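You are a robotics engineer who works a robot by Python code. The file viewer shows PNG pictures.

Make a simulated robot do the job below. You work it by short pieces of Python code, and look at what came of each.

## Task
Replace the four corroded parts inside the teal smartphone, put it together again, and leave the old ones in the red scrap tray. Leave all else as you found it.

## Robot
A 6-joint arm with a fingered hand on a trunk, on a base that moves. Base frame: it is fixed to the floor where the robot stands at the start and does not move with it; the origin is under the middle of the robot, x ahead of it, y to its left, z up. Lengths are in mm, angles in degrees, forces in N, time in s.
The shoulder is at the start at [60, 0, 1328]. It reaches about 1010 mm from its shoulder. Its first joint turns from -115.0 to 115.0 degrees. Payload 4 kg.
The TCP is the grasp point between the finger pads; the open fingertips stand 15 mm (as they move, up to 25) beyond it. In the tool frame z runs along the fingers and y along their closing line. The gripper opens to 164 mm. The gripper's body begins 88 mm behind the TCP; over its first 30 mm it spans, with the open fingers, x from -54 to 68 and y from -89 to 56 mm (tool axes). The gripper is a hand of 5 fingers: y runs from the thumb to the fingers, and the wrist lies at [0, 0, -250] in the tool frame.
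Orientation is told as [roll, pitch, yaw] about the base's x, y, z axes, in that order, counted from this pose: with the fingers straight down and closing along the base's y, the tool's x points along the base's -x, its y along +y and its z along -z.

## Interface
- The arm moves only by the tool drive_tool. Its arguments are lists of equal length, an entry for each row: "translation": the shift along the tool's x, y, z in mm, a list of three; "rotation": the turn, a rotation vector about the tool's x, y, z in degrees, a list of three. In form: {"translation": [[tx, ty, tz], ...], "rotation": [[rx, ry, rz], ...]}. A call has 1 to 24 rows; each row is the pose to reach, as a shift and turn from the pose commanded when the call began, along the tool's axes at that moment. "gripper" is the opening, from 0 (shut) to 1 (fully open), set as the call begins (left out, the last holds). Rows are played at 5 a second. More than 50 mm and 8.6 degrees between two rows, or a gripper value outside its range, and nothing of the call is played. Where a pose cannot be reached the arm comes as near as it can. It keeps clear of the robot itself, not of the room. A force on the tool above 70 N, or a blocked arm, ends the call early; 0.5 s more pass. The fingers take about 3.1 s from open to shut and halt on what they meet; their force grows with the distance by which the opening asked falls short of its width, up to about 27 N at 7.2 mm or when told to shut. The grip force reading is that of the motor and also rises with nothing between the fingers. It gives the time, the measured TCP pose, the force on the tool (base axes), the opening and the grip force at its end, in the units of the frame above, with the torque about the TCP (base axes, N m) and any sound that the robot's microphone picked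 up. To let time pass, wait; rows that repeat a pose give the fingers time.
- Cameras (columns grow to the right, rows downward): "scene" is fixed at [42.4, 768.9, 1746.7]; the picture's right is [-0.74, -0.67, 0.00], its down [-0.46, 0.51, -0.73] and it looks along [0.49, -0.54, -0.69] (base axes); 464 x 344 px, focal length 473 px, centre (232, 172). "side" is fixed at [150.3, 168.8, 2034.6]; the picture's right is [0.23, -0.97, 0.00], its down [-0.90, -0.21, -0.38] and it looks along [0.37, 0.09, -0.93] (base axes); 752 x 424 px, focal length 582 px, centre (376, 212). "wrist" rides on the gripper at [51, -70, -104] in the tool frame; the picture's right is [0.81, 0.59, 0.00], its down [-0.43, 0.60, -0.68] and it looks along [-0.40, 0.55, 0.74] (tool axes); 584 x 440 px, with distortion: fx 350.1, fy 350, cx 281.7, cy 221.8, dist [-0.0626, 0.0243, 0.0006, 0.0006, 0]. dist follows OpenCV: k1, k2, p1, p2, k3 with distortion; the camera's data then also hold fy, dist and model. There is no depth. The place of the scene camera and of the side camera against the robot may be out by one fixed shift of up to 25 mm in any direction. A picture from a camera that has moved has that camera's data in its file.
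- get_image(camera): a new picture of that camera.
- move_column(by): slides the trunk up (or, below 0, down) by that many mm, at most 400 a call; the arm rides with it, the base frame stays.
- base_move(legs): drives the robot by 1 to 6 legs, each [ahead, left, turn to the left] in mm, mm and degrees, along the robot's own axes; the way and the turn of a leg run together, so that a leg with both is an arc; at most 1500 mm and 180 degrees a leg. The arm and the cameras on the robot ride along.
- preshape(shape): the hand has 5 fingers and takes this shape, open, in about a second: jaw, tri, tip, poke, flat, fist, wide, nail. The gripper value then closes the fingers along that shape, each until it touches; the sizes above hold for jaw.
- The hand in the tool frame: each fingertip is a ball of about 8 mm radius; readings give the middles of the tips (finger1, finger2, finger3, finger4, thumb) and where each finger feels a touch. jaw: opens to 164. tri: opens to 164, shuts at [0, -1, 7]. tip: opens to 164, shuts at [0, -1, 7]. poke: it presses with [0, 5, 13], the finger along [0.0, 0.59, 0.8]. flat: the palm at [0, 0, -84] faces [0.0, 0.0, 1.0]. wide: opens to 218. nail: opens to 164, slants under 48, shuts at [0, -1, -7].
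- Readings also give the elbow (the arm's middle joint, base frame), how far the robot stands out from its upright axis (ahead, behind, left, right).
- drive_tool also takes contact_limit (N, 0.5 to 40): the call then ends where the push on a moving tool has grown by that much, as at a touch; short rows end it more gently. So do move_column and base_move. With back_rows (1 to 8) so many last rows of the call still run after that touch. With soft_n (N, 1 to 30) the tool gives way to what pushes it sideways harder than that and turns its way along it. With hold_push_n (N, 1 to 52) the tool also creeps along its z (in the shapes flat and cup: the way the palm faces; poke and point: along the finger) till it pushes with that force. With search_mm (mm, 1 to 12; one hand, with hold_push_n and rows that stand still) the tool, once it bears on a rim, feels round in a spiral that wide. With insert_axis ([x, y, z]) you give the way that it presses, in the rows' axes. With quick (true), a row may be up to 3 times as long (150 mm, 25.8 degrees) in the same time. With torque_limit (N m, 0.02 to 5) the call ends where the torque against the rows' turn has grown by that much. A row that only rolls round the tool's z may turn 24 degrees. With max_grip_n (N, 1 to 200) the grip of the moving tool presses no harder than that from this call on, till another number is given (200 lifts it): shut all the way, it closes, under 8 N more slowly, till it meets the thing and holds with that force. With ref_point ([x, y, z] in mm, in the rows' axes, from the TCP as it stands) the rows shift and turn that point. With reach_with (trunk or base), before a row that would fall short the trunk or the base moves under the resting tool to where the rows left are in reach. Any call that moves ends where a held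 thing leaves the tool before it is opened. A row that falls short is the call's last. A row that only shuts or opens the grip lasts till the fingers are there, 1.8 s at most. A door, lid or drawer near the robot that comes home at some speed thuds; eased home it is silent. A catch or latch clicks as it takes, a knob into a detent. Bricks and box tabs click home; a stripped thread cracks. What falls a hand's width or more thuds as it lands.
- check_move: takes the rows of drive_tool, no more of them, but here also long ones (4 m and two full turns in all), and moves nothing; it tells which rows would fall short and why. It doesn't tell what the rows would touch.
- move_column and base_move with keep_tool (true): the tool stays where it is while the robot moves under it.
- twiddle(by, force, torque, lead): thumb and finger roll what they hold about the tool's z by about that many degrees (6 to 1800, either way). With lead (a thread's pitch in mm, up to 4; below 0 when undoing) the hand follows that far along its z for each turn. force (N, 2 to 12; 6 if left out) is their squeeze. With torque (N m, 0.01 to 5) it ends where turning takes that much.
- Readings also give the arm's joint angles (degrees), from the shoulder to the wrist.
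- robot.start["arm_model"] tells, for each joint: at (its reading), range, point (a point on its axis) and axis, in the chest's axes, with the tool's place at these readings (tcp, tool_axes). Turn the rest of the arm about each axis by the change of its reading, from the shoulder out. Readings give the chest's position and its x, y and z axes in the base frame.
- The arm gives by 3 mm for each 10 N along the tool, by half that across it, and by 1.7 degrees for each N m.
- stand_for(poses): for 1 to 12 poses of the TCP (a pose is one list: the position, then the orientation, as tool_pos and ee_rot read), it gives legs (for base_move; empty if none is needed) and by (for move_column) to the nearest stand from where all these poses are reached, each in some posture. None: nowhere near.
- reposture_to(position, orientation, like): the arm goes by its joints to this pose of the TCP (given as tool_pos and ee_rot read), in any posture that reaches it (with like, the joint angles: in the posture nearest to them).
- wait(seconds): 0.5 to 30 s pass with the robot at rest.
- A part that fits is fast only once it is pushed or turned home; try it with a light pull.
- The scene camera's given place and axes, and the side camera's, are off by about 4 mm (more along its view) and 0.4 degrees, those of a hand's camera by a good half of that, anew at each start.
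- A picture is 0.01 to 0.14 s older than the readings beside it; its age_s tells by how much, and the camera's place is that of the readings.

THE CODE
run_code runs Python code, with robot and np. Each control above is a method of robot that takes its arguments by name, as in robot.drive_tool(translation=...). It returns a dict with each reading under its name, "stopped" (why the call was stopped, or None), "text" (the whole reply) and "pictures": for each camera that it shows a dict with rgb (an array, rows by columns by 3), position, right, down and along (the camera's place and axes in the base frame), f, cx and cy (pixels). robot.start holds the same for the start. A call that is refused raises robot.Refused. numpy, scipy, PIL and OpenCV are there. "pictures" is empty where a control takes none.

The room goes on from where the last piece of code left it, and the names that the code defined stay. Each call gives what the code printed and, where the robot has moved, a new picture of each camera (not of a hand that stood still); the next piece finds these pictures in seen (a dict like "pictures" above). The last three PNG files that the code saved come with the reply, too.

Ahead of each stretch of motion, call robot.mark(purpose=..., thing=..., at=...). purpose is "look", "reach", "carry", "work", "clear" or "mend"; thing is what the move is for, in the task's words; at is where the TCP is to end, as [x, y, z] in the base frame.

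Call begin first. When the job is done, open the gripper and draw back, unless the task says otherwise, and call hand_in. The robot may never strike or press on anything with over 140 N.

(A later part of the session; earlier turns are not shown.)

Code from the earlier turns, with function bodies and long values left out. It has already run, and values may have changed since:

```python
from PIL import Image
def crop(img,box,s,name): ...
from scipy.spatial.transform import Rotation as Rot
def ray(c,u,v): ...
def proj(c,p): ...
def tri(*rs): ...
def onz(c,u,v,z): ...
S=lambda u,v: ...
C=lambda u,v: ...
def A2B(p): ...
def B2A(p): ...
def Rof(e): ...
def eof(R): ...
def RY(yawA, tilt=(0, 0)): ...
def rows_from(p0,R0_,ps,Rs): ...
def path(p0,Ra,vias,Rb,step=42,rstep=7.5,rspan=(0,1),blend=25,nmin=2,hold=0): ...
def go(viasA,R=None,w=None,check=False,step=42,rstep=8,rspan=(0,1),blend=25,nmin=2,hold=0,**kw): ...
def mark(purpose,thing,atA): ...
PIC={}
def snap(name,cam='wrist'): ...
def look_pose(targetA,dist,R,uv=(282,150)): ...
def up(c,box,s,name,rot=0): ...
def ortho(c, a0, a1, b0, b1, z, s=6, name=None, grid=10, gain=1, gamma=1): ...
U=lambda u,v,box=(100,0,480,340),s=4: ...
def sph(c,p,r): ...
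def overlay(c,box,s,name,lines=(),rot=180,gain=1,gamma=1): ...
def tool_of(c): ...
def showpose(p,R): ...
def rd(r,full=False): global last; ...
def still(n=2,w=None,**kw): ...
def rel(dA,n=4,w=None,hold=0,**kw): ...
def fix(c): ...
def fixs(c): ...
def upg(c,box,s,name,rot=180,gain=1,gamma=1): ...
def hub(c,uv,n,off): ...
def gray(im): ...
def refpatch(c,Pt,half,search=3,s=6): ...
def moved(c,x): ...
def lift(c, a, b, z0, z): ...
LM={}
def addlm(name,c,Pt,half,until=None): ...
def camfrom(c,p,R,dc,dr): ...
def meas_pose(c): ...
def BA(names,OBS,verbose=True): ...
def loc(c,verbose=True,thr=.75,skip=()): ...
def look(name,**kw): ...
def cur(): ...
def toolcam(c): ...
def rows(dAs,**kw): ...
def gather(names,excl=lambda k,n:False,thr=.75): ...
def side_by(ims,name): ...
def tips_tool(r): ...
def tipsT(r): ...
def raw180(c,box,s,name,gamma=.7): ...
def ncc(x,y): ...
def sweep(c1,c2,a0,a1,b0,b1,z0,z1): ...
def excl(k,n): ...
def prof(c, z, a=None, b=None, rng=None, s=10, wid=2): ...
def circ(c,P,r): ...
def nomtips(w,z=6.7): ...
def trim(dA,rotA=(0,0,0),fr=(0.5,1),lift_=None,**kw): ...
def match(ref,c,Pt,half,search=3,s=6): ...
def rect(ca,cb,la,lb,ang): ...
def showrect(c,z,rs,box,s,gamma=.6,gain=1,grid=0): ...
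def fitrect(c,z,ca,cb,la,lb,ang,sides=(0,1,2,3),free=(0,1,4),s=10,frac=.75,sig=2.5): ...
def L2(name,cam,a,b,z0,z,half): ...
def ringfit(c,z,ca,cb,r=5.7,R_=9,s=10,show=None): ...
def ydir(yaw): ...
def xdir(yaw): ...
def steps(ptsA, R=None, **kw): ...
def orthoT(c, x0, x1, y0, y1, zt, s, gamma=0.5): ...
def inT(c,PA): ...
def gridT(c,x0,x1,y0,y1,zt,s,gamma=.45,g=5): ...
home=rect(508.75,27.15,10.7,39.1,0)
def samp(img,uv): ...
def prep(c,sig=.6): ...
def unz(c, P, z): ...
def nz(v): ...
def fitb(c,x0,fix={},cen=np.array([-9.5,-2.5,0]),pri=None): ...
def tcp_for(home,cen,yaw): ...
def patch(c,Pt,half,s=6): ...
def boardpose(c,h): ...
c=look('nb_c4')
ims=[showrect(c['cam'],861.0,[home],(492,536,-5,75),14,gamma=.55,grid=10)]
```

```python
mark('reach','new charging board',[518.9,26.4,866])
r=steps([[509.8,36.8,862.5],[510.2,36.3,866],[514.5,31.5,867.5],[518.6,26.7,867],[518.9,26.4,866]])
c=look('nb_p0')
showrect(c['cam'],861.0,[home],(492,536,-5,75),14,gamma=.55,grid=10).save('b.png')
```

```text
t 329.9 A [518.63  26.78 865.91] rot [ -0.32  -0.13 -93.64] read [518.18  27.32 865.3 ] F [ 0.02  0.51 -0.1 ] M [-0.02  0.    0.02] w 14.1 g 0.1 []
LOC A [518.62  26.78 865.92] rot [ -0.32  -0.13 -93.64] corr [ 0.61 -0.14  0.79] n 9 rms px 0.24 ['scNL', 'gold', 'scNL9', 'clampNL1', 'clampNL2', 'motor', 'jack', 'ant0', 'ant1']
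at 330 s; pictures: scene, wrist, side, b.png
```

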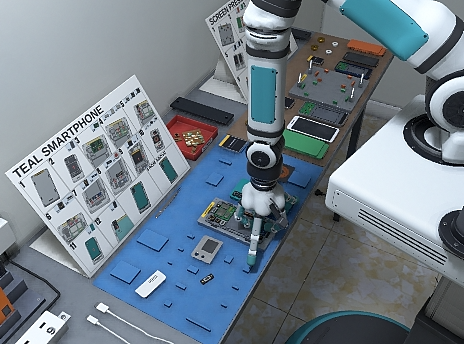

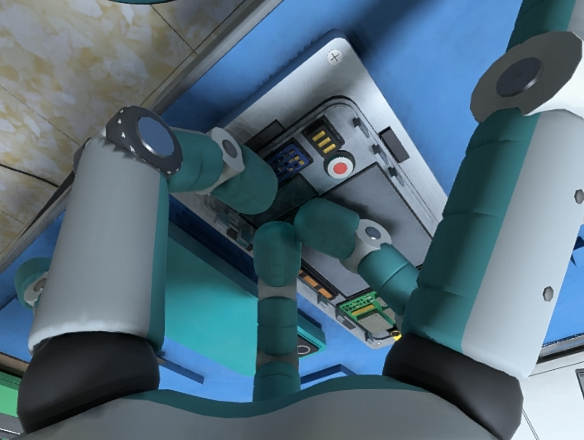

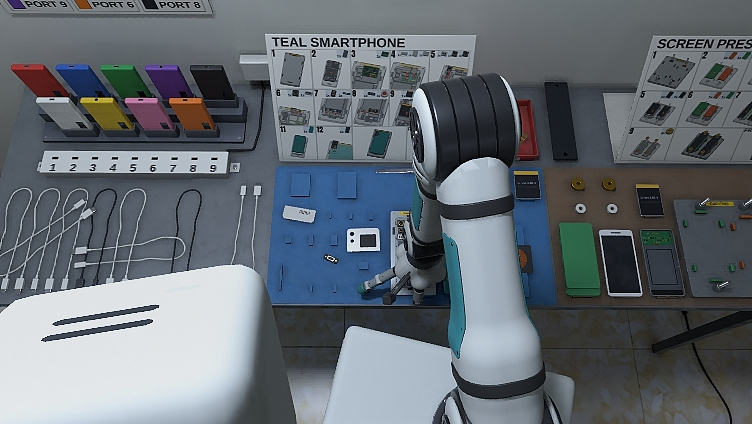

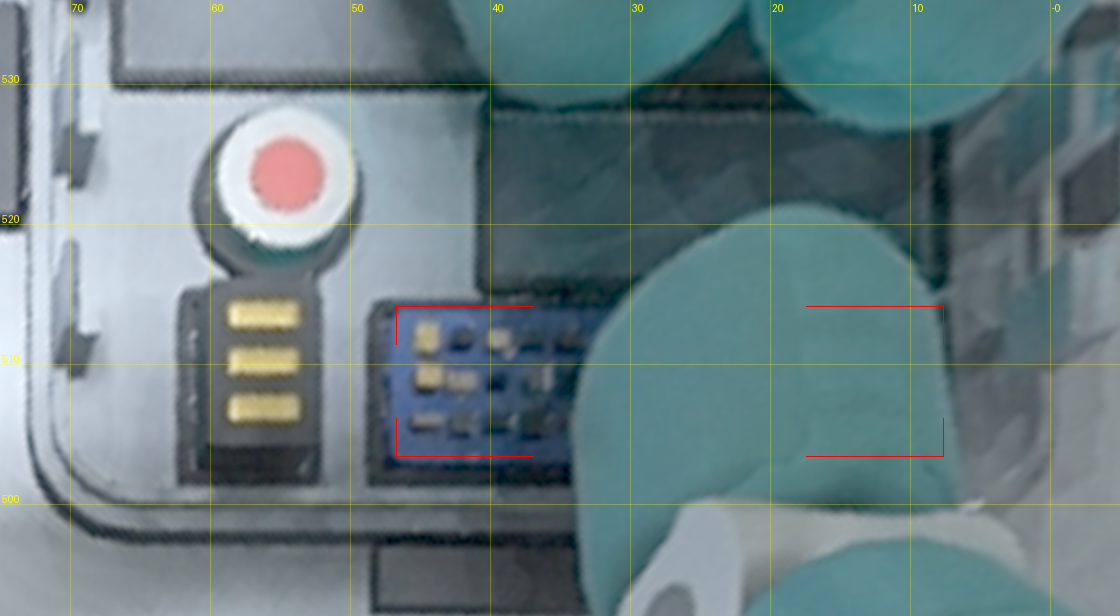

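```python
mark('work','new charging board',[518.7,26.7,862])
r=rows([[0.1,0,-1.2],[0.1,0,-2.0],[0.1,0,-2.7],[0.1,0,-3.4],[0.1,0,-4.1],[0.1,0,-4.8]],contact_limit=9)
c=look('nb_p1')
showrect(c['cam'],860.3,[home],(492,536,-5,75),14,gamma=.55,grid=10).save('b.png')
```

```text
t 331.8 A [519.32  26.36 861.88] rot [ -0.32  -0.17 -93.62] read [518.42  26.14 860.4 ] F [-0.96 -0.59  1.3 ] M [-0.05  0.02 -0.01] w 13.5 g 0.1 ['touch: [-, -, -, -, [0.3, -12.2, 0.1]]', 'heard: snap']
LOC A [519.32  26.36 861.88] rot [ -0.32  -0.17 -93.62] corr [ 0.68 -0.    0.45] n 9 rms px 0.26 ['scNL', 'gold', 'scNL9', 'clampNL1', 'clampNL2', 'motor', 'jack', 'ant0', 'ant1']
at 332 s; pictures: scene, wrist, side, b.png
```

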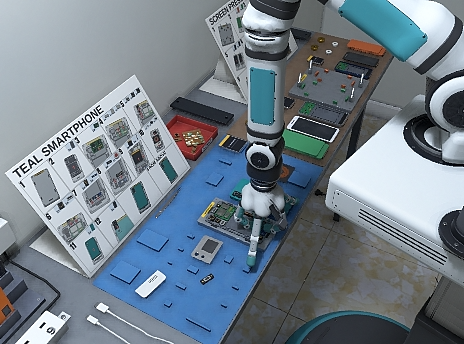

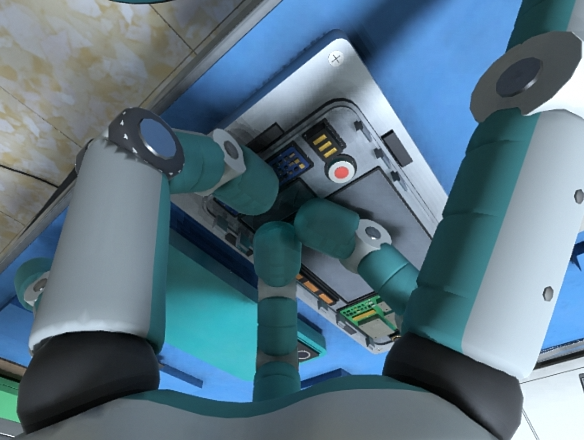

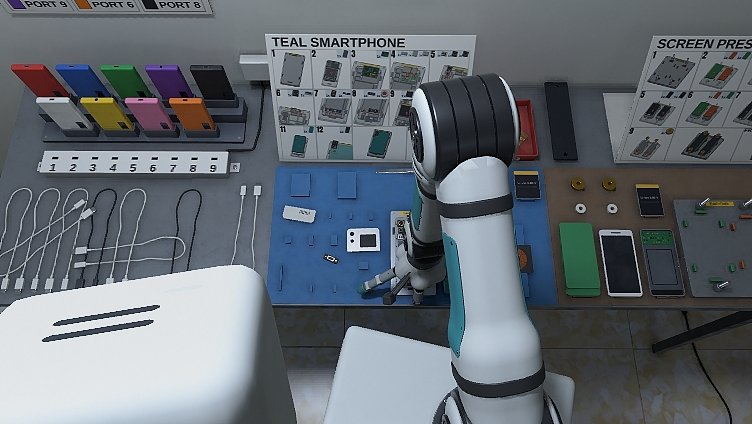

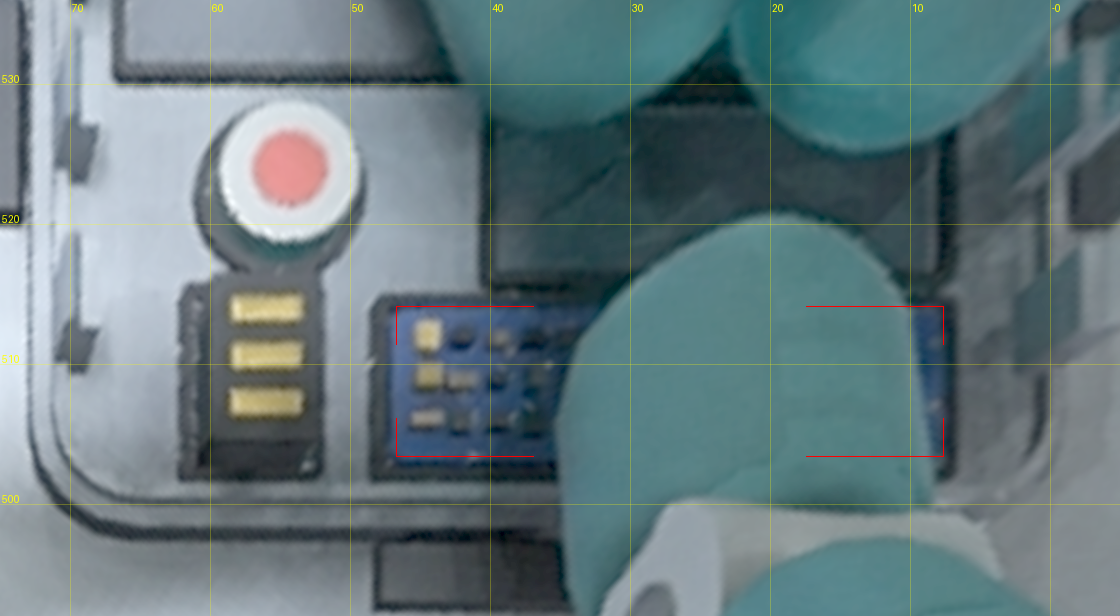

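```python
s9=snap('side9','side'); 
sf=fixs(s9)
ortho(sf,460,780,80,380,848.5,3.5,'a.png',20,gamma=.7)
ims=[]
for n in ['nb_l1','nb1','nb2','nc1','nc2','nc3','nc8','nc9']:
    c=PIC[n]
    if 'cam' in c:
        print(n,showpose(c['p'],c['R']))
        ims.append(showrect(c['cam'],848.5,[rect(565,212,11.9,31.6,-20)],(545,585,187,237),7,gamma=.55,grid=10))
W,H=ims[0].size
O=Image.new('RGB',(4*W,2*H))
for i,I in enumerate(ims): O.paste(I,((i%4)*W,(i//4)*H))
O.save('b.png')
```

```text
nb_l1 A [504.23 150.72 871.29] rot [  0.25   0.17 -97.33]
nb1 A [504.73 143.06 882.43] rot [   0.01   -0.4  -100.37]
nb2 A [503.63 152.16 855.11] rot [  0.23   0.16 -97.32]
nc1 A [580.26 285.78 889.85] rot [   0.12    0.03 -134.81]
nc2 A [579.29 284.6  869.23] rot [  -0.44    0.03 -144.54]
nc3 A [579.98 283.3  862.45] rot [   0.06   -0.07 -145.03]
nc8 A [577.71 284.54 864.  ] rot [   0.08   -0.28 -143.56]
nc9 A [577.82 284.78 865.74] rot [   0.15   -0.25 -143.51]
at 332 s; pictures: a.png, b.png
```

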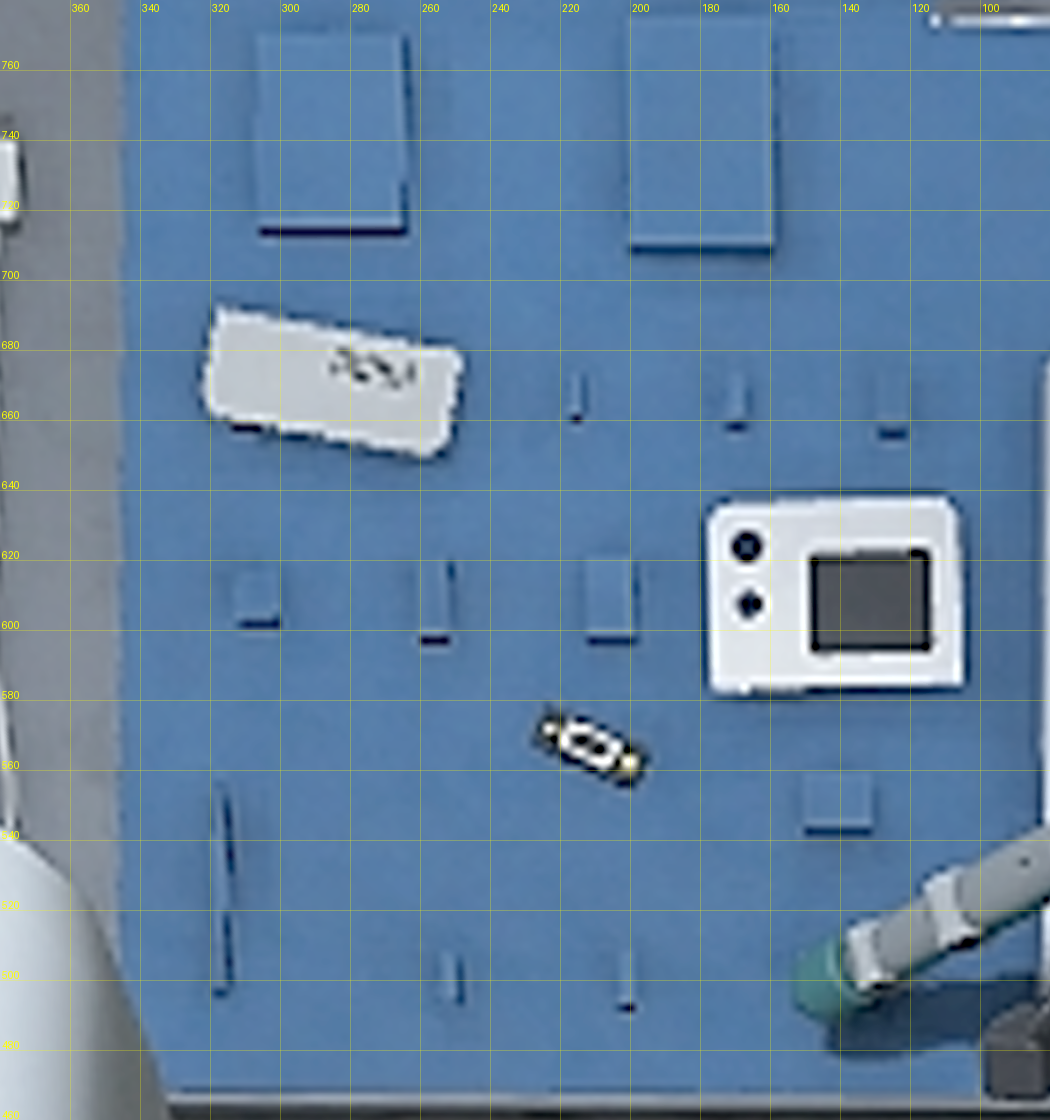

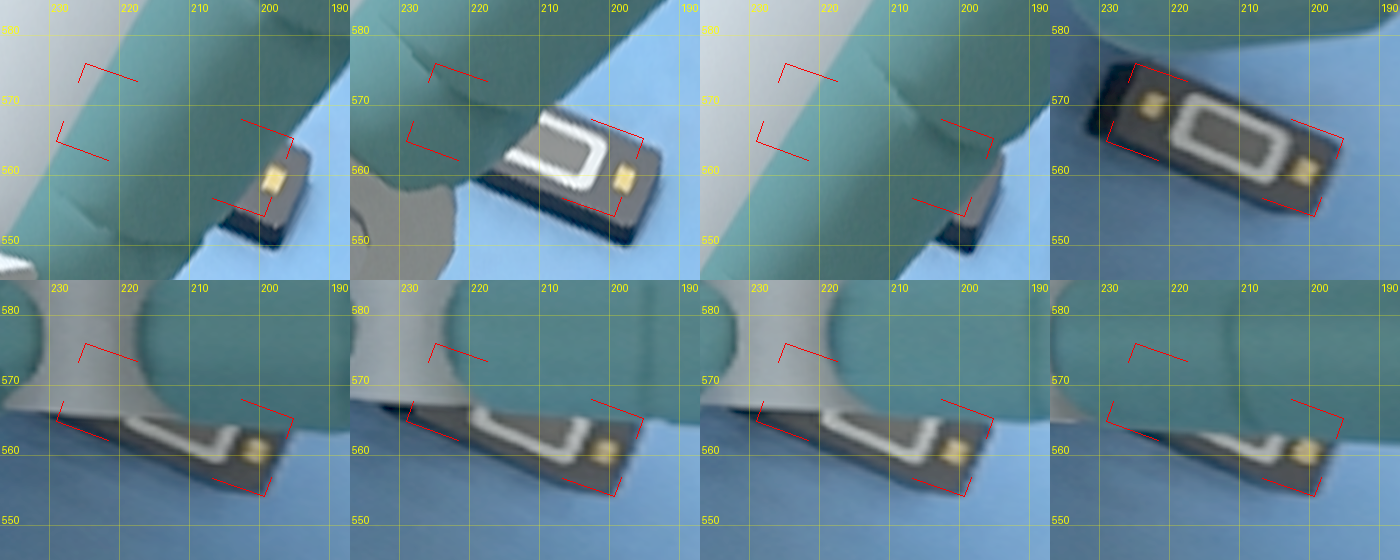

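```python
yawS=-112.5
tg=tcp_for([565,210.5],[0,-2.05],yawS); print(tg)
mark('reach','new speaker',[tg[0],tg[1],864])
r=rows([[0,0,3],[0.5,1,8]])
r=go([[524,40,880],[560,190,882],[tg[0],tg[1],874],[tg[0],tg[1],864]],RY(yawS),w=21,step=26,blend=14,rspan=(0.1,.85))
c=look('ns1')
showrect(c['cam'],848.5,[rect(565,210.5,11.9,31.6,-22.5)],(540,590,180,240),16,gamma=.55,grid=10).save('a.png')
```

```text
[566.89 209.72]
t 332.6 A [520.06  26.86 869.5 ] rot [ -0.27  -0.07 -93.6 ] read [519.65  26.57 868.6 ] F [-0.13  0.34 -0.8 ] M [0.   0.   0.02] w 13.9 g 0.1 []
t 335.2 A [566.68 210.5  864.47] rot [   0.09    0.09 -112.27] read [566.25 211.1  864.3 ] F [-0.19  0.05  0.5 ] M [ 0.02 -0.07 -0.01] w 20.4 g 0.1 []
LOC A [566.68 210.5  864.47] rot [   0.09    0.09 -112.27] corr [0. 0. 0.] n 0 rms px -1.00 []
at 335 s; pictures: scene, wrist, side, a.png
```

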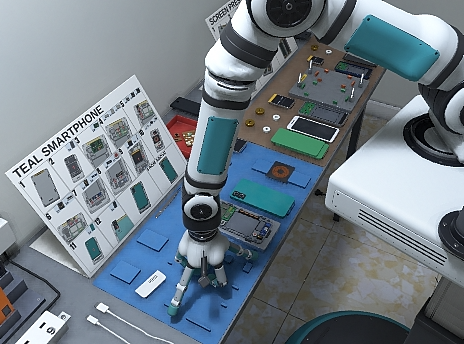

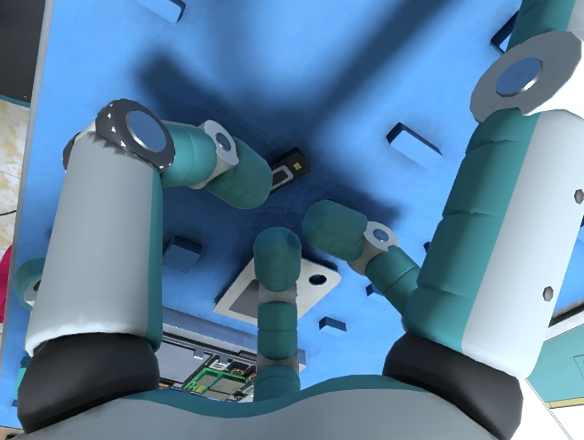

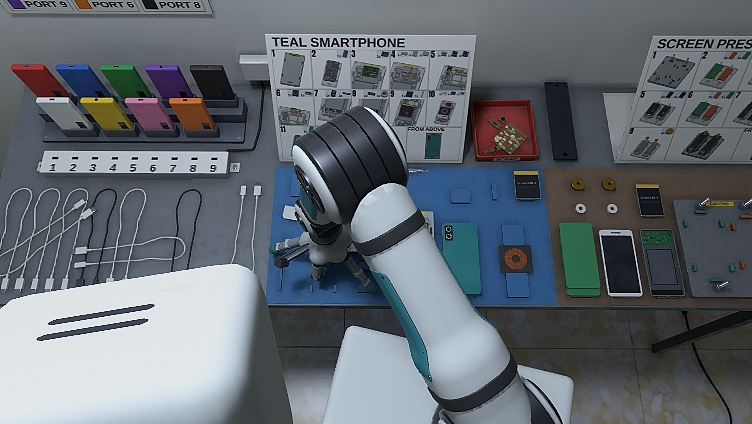

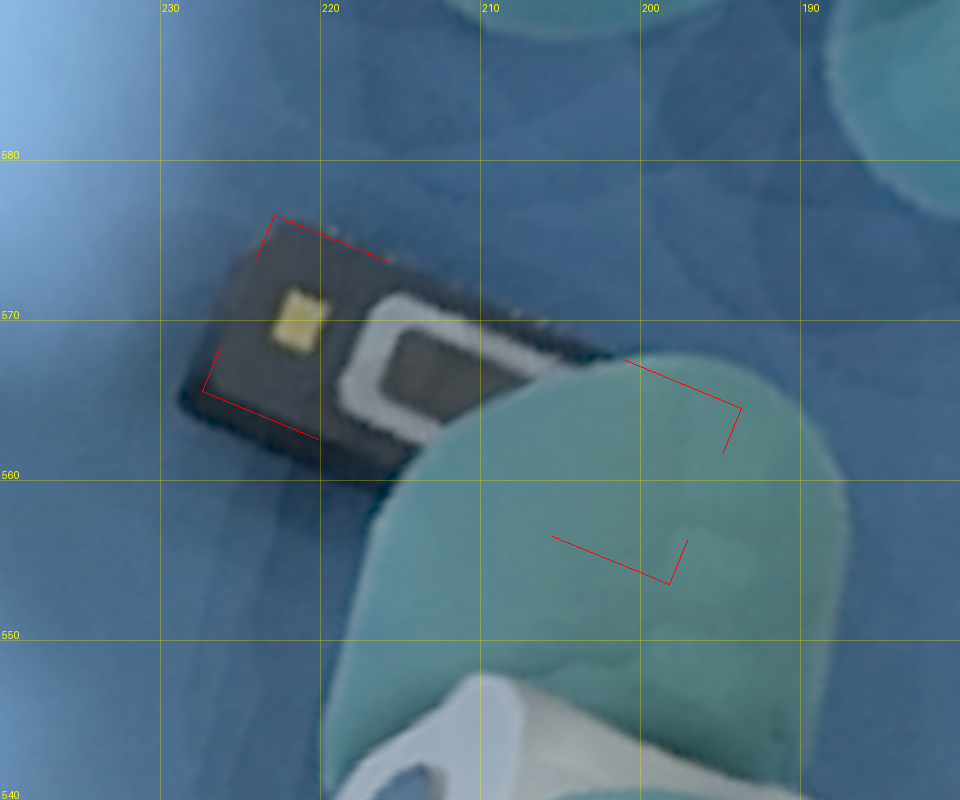

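```python
addlm('nsG',c['cam'],[569,220,848.5],4.5)
tg=tcp_for([565.1,210.4],[0,-2.05],yawS); print(tg)
mark('reach','new speaker',[tg[0],tg[1],847.3])
r=steps([[tg[0],tg[1],858],[tg[0],tg[1],853],[tg[0],tg[1],850],[tg[0],tg[1],848.2],[tg[0],tg[1],847.2]],RY(yawS),nrot=1,contact_limit=3)
c=look('ns2')
showrect(c['cam'],848.5,[rect(565.1,210.4,11.9,31.6,-22.5)],(540,590,180,240),16,gamma=.55,grid=10).save('a.png')
print(inT(c,[565.1,210.4,848.5]))
```

```text
[566.99 209.62]
t 336.7 A [566.77 209.35 847.24] rot [   0.09    0.08 -112.71] read [565.78 209.97 846.2 ] F [ 0.13 -0.75  0.6 ] M [0.02 0.01 0.01] w 20.4 g 0.1 []
LOC A [566.77 209.35 847.24] rot [   0.09    0.08 -112.71] corr [ 0.52 -0.5   0.55] n 1 rms px 0.05 ['nsG']
[ 0.32 -1.94 -1.26]
at 337 s; pictures: scene, wrist, side, a.png
```

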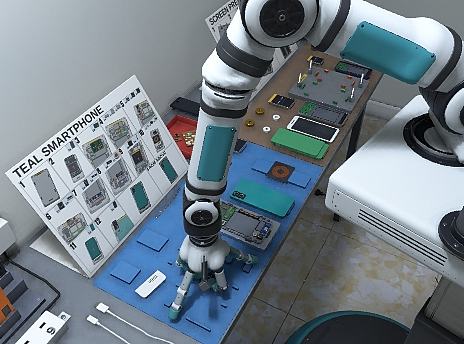

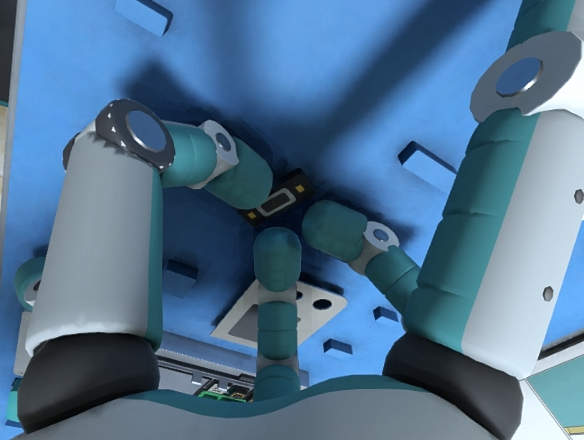

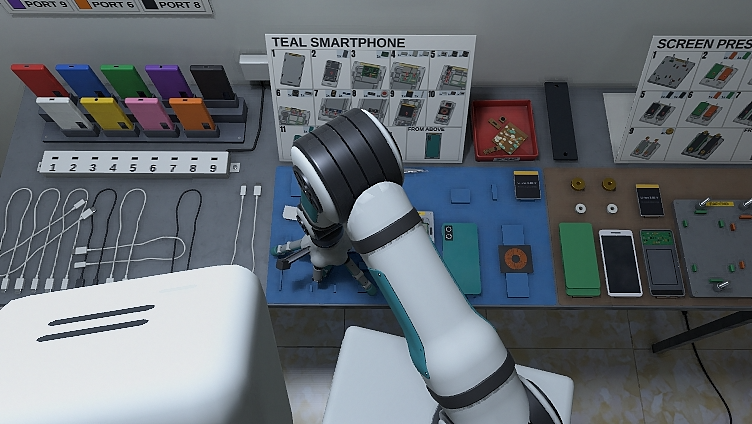

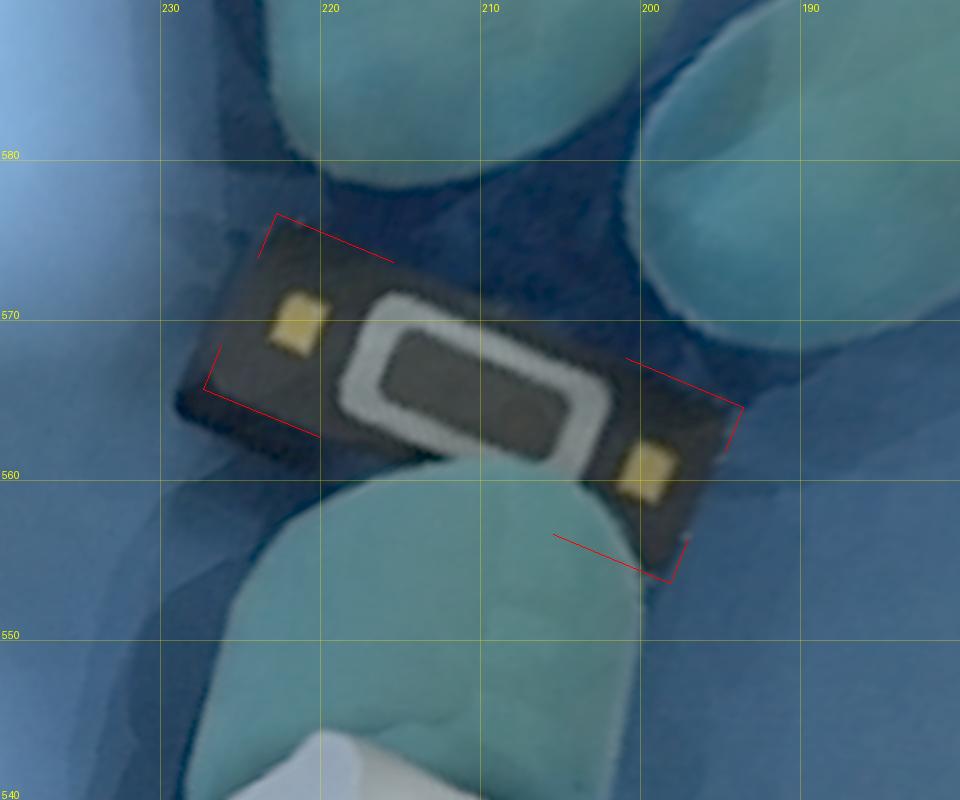

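```python
r=still(2,w=2.5,max_grip_n=1.5)
print(r['fingertips'])
LM.pop('nsG',None)
c=look('ns3')
ims=[gridT(PIC[n],-22,22,-14,10,-1.26,22) for n in ['ns2','ns3']]
W,H=ims[0].size
O=Image.new('RGB',(W,2*H))
for i,I in enumerate(ims): O.paste(I,(0,i*H))
O.save('a.png')
```

```text
t 337.9 A [567.32 209.82 846.75] rot [   0.03   -0.   -112.71] read [565.66 209.9  846.1 ] F [-0.9   0.11  1.6 ] M [-0.03  0.03 -0.02] w 10.6 g 1.2 ['mean force: [-0.05, -0.11, 0.49]', 'touch: [-, [6.0, 5.0, -1.4], [-7.3, 5.3, -1.4], [-104.0, -36.2, -2.3], [-1.1, -7.4, 0.7]]']
[[110.6, -35.6, -9.4], [7.9, 10.3, -6.8], [-8.1, 11.3, -8.4], [-108.6, -35.0, -7.1], [0.5, -12.3, -6.4]]
LOC A [566.09 209.74 846.6 ] rot [   0.03   -0.   -112.71] corr [0. 0. 0.] n 0 rms px -1.00 []
at 338 s; pictures: scene, wrist, side, a.png
```

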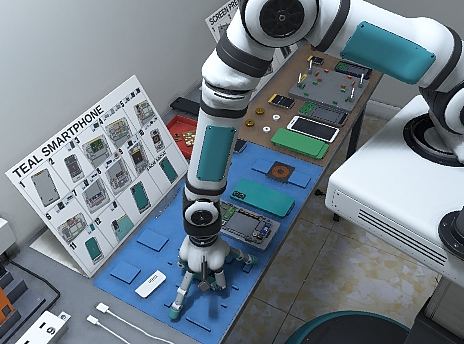

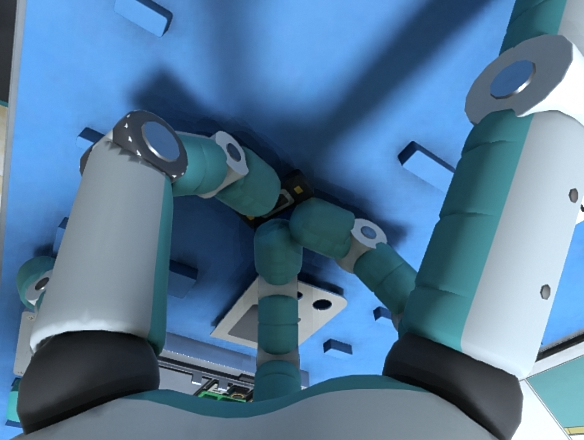

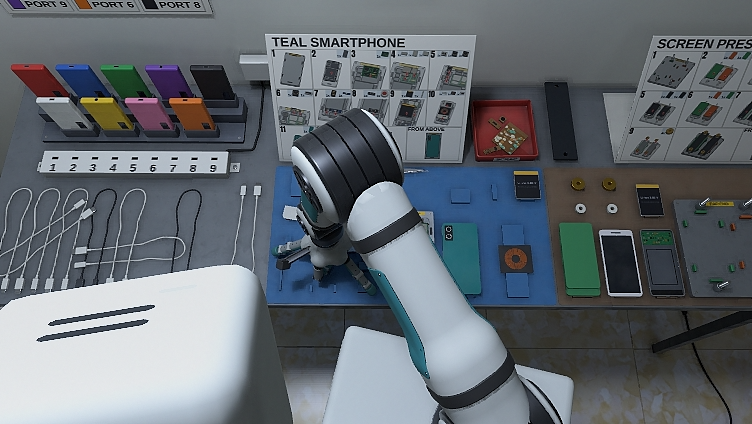

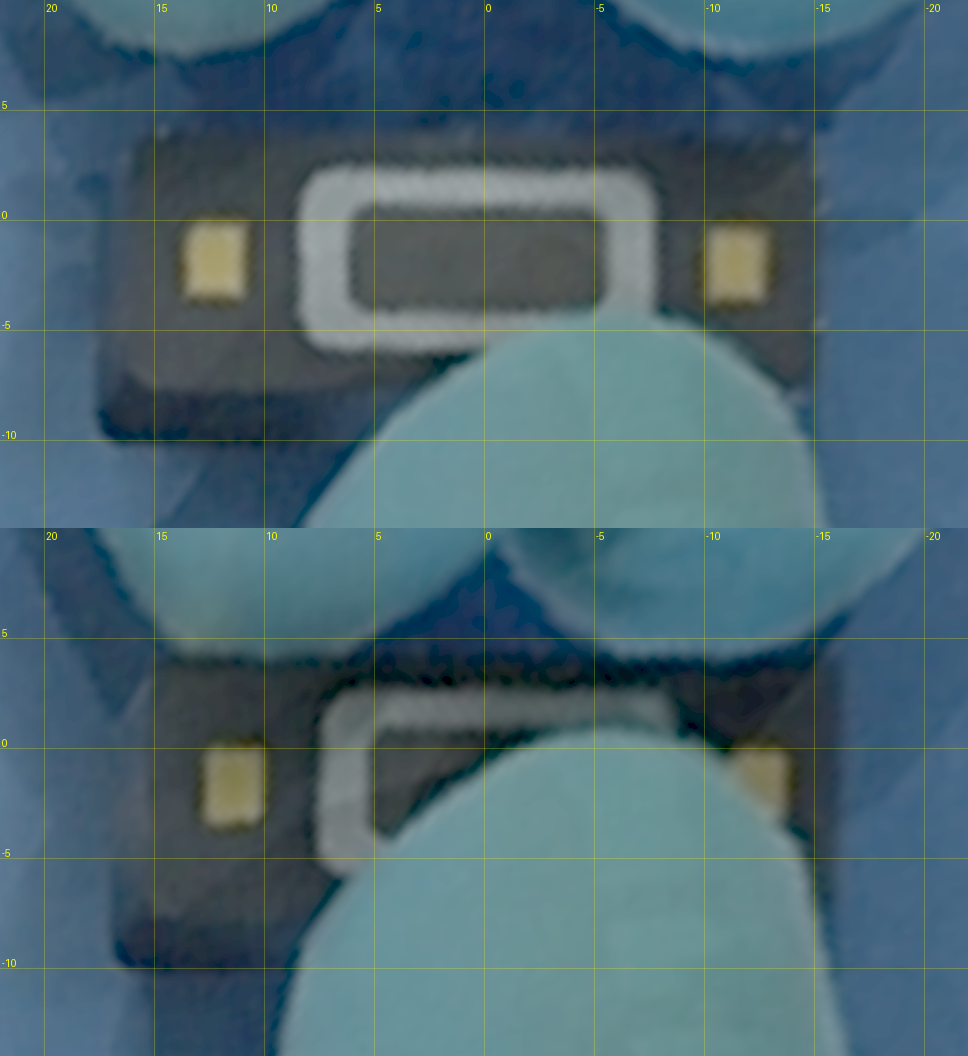

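```python
mark('carry','new speaker',[566.5,209.7,868])
r=rows([[0,0,2],[0,0,6],[0,0,13],[0,0,22]],max_grip_n=2)
print(r['fingertips'])
c=look('ns4')
ims=[gridT(PIC[n],-22,22,-14,10,-1.5,22) for n in ['ns3','ns4']]
W,H=ims[0].size
O=Image.new('RGB',(W,2*H))
for i,I in enumerate(ims): O.paste(I,(0,i*H))
O.save('a.png')
```

```text
t 339.2 A [566.34 209.68 868.99] rot [   0.05   -0.1  -112.69] read [565.99 210.44 868.7 ] F [ 0.88 -0.21  1.5 ] M [-0.04 -0.03 -0.03] w 10.5 g 2.3 ['touch: [-, [6.9, 5.1, -1.0], [-7.9, 4.5, -0.4], -, [0.1, -8.2, 0.3]]']
[[108.4, -35.5, -8.5], [7.9, 10.3, -6.8], [-8.2, 11.1, -7.7], [-106.3, -33.8, -5.0], [0.5, -12.3, -6.4]]
LOC A [566.34 209.68 868.99] rot [   0.05   -0.1  -112.69] corr [0. 0. 0.] n 0 rms px -1.00 []
at 339 s; pictures: scene, wrist, side, a.png
```

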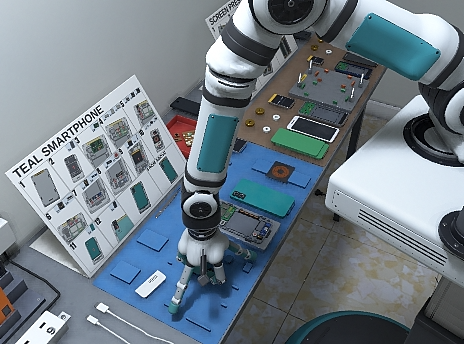

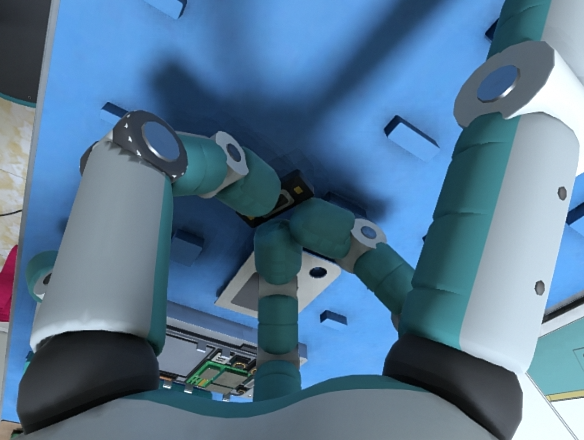

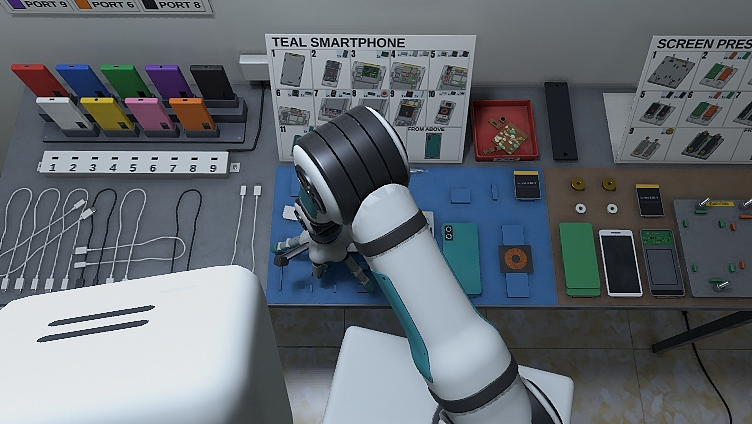

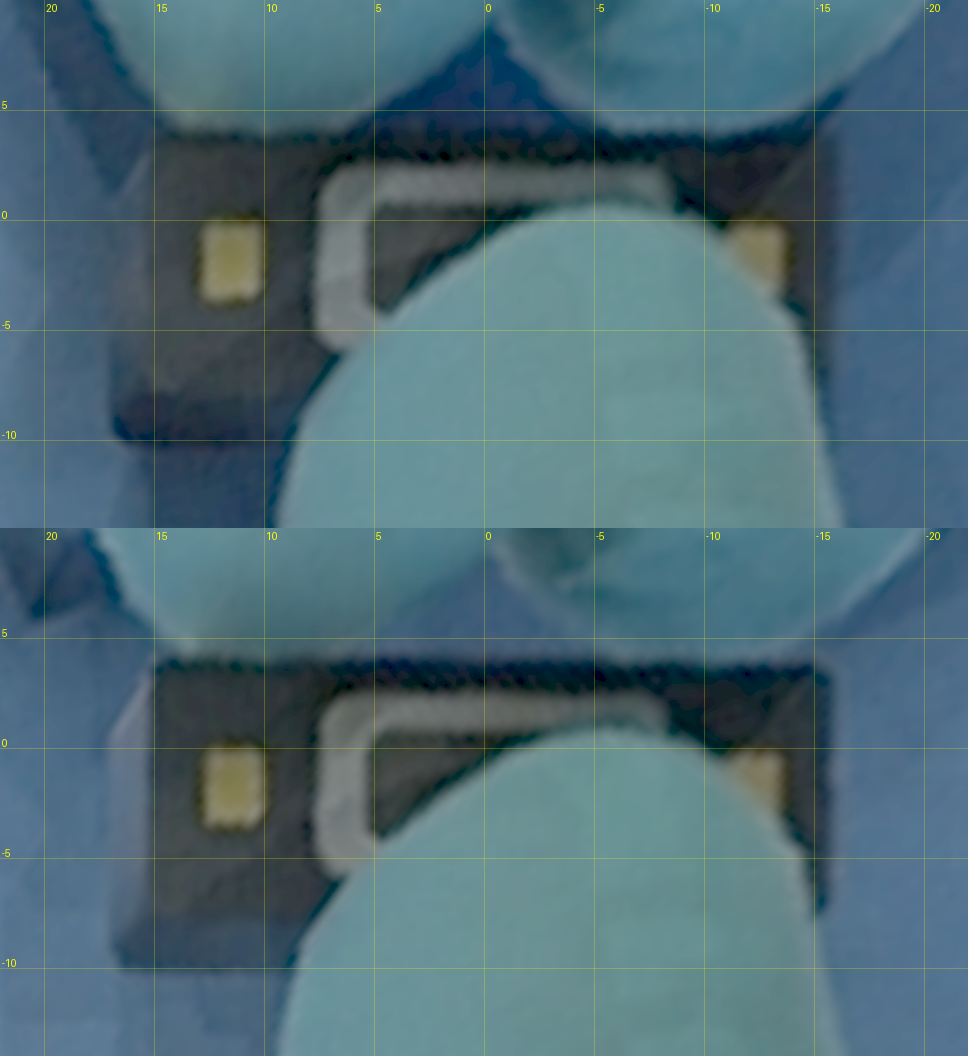

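```python
cenS=np.array([-0.35,-1.8,-1.3]); homeS=rect(523.45,22.95,11.9,31.6,0)
tg=tcp_for([523.45,22.95],cenS,-90); print(tg)
mark('carry','new speaker',[tg[0],tg[1],867.5])
r=go([[560,185,880],[530,50,880],[tg[0],tg[1],874],[tg[0],tg[1],867.5]],RY(-90),step=20,blend=12,rspan=(0.05,.75))
c=look('ns5')
def inhand(c,cen,lx,ly,rz=0):
    Rz=Rot.from_euler('z',rz,degrees=True).as_matrix()
    return np.array([B2A(c['p']+c['R']@(cen+Rz@[sx*lx/2,sy*ly/2,0])) for sx,sy in [(1,1),(-1,1),(-1,-1),(1,-1)]])
Wq=inhand(c,cenS,31.6,11.9); print(np.round(Wq,2).tolist(),Wq.mean(0))
I1=gridT(c,-22,22,-14,10,-1.3,22)
I2=showrect(c['cam'],859.0,[homeS,home],(498,540,-5,64),14,gamma=.55,grid=10)
O=Image.new('RGB',(I1.width,I1.height+I2.height)); O.paste(I1,(0,0)); O.paste(I2,(0,I1.height)); O.save('a.png')
```

```text
[525.25  23.3 ]
t 342.4 A [525.52  23.16 867.06] rot [ -0.32  -0.06 -90.07] read [525.71  22.67 866.6 ] F [0.27 1.58 0.4 ] M [ 0.02 -0.01  0.  ] w 10.5 g 1.9 ['touch: [-, [6.8, 5.3, -1.0], [-7.2, 4.7, -1.3], -, [-0.1, -7.9, -0.1]]']
LOC A [525.52  23.15 867.05] rot [ -0.32  -0.06 -90.07] corr [-0.02 -0.03 -0.  ] n 6 rms px 0.22 ['gold', 'clampNL1', 'clampNL2', 'motor', 'jack', 'ant0']
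[[529.69, 38.6, 868.32], [529.65, 7.0, 868.35], [517.75, 7.02, 868.41], [517.79, 38.62, 868.38]] [523.72  22.81 868.36]
at 342 s; pictures: scene, wrist, side, a.png
```

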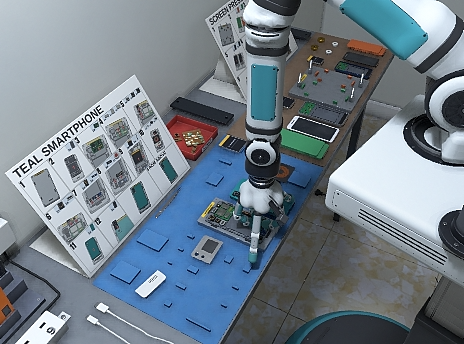

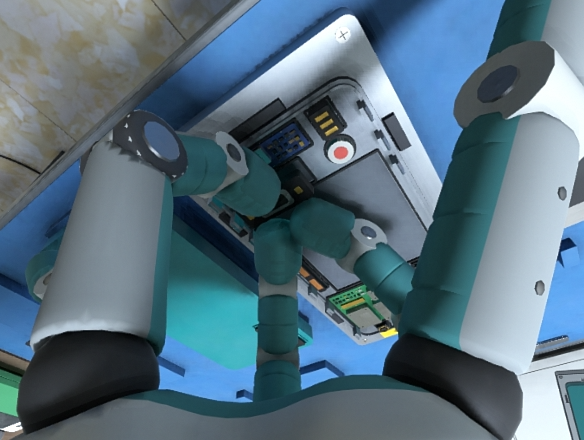

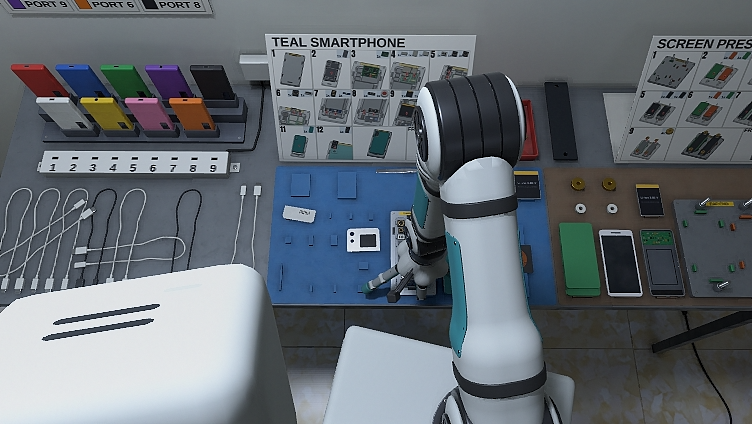

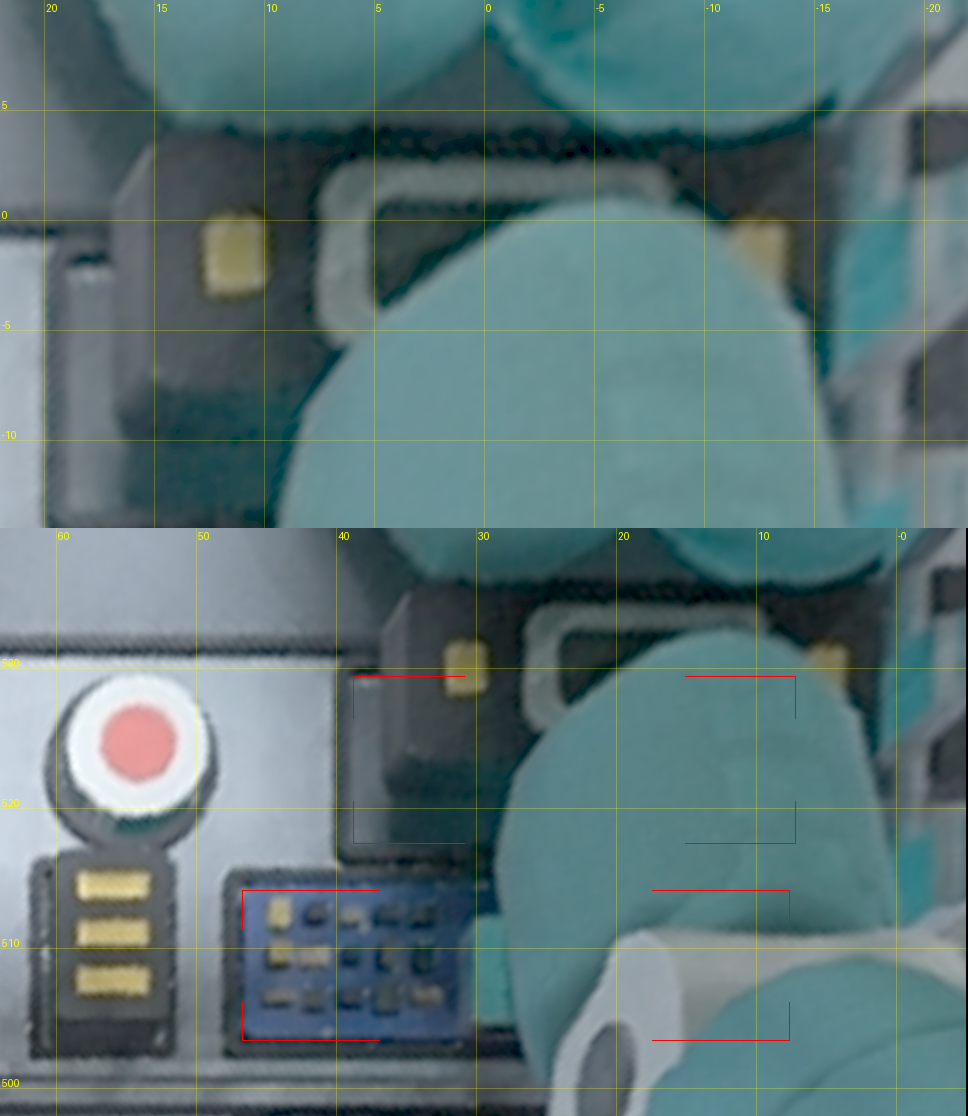

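```python
mark('carry','new speaker',[525.2,23.4,862.3])
r=rows([[-0.4,0.3,-1.6],[-0.4,0.3,-3.0],[-0.4,0.3,-3.8],[-0.4,0.3,-4.5],[-0.4,0.3,-5.1]],contact_limit=2.5)
c=look('ns6')
Wq=inhand(c,cenS,31.6,11.9); print(np.round(Wq,2).tolist(),Wq.mean(0))
I1=gridT(c,-22,22,-14,10,-1.3,22)
I2=showrect(c['cam'],863.5,[homeS],(498,540,-5,64),14,gamma=.55,grid=10)
O=Image.new('RGB',(I1.width,I1.height+I2.height)); O.paste(I1,(0,0)); O.paste(I2,(0,I1.height)); O.save('a.png')
```

```text
t 343.7 A [525.2   24.03 862.19] rot [  0.02   0.13 -90.16] read [525.21  24.02 861.6 ] F [-0.21 -0.46  1.5 ] M [ 0.    0.06 -0.02] w 10.6 g 1.4 ['touch: [-, [7.8, 5.4, -1.4], [-7.0, 4.7, -0.9], -, [-0.4, -7.9, -0.8]]']
LOC A [525.24  24.04 862.15] rot [  0.02   0.14 -90.14] corr [0.25 0.29 0.5 ] n 9 rms px 0.24 ['scNL', 'gold', 'shC', 'scNL9', 'clampNL1', 'clampNL2', 'motor', 'jack', 'ant0']
[[529.42, 39.47, 863.49], [529.35, 7.87, 863.41], [517.45, 7.9, 863.41], [517.52, 39.5, 863.48]] [523.44  23.69 863.45]
at 344 s; pictures: scene, wrist, side, a.png
```

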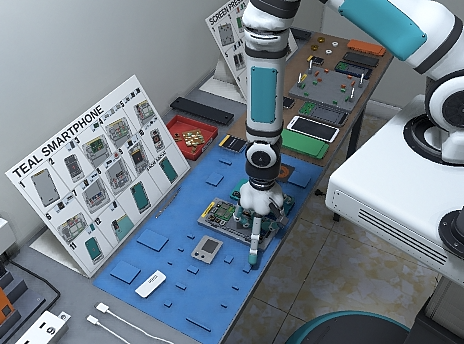

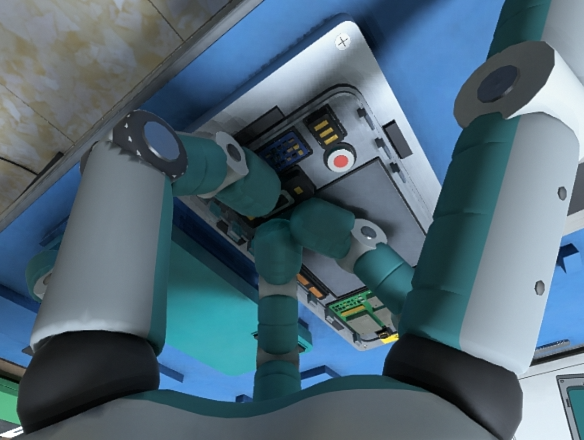

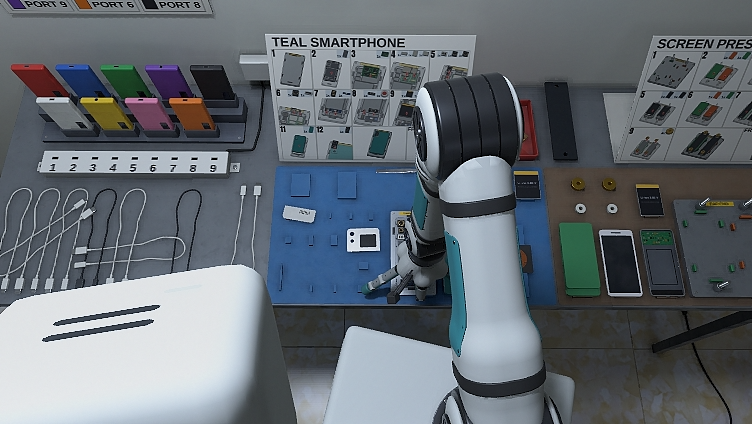

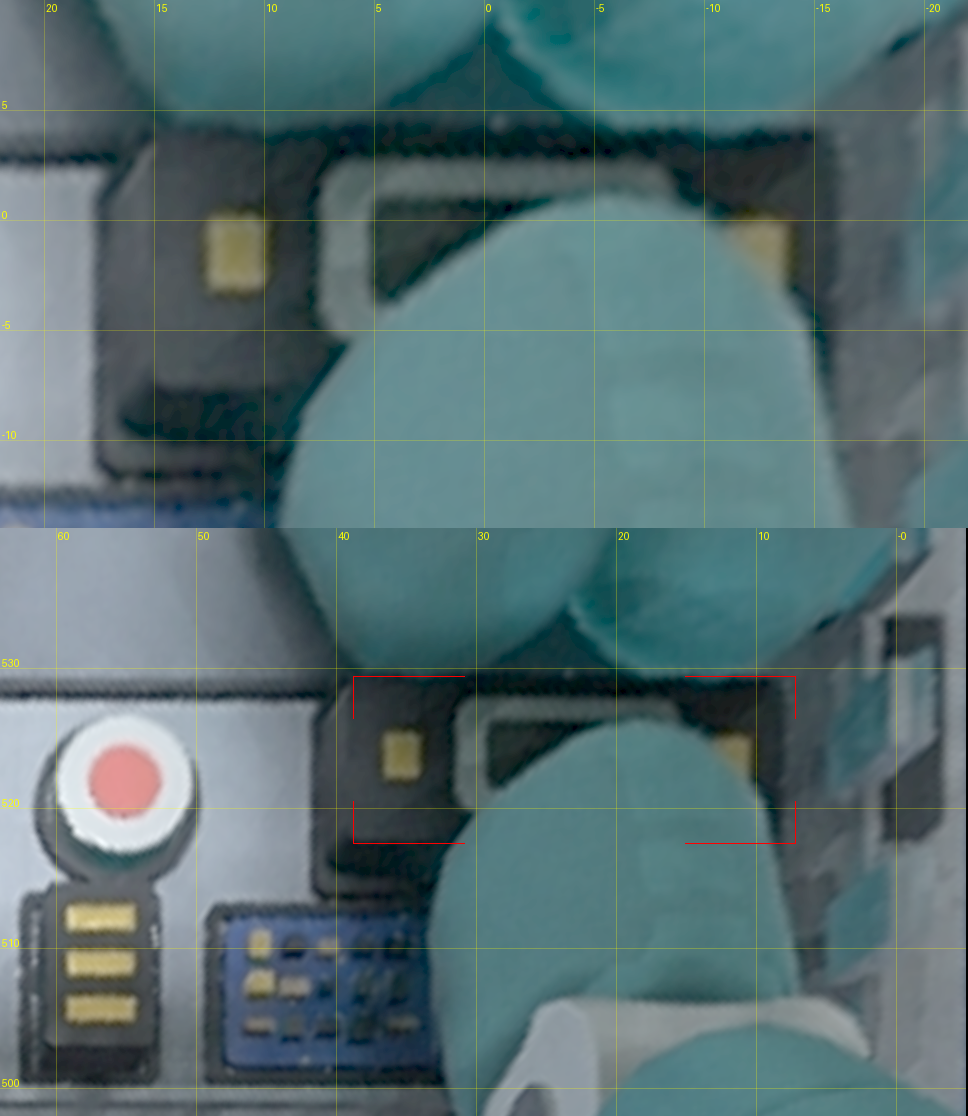

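```python
r=rows([[-0.1,-0.35,0.2],[-0.2,-0.6,0.0]],contact_limit=3)
c=look('ns7')
Wq=inhand(c,cenS+[-0.15,0.3,0],31.6,11.9); print(np.round(Wq,2).tolist(),Wq.mean(0))
I1=gridT(c,-22,22,-14,10,-1.3,22)
I2=showrect(c['cam'],863.5,[homeS],(498,540,-5,64),14,gamma=.55,grid=10)
O=Image.new('RGB',(I1.width,I1.height+I2.height)); O.paste(I1,(0,0)); O.paste(I2,(0,I1.height)); O.save('a.png')
```

```text
t 344.2 A [525.08  22.94 862.51] rot [  0.04   0.13 -90.16] read [525.33  22.35 861.1 ] F [-0.4  -1.24  0.9 ] M [ 0.01  0.04 -0.03] w 10.6 g 1.9 ['touch: [-, [6.9, 4.9, -1.7], [-7.2, 5.6, -1.3], -, [-0.6, -8.0, 0.1]]']
LOC A [525.08  22.94 862.51] rot [  0.04   0.13 -90.16] corr [0.12 0.11 1.01] n 8 rms px 0.23 ['scNL', 'gold', 'scNL9', 'clampNL1', 'clampNL2', 'motor', 'jack', 'ant0']
[[529.57, 38.23, 863.85], [529.48, 6.63, 863.78], [517.58, 6.66, 863.77], [517.67, 38.26, 863.84]] [523.58  22.44 863.81]
at 344 s; pictures: scene, wrist, side, a.png
```

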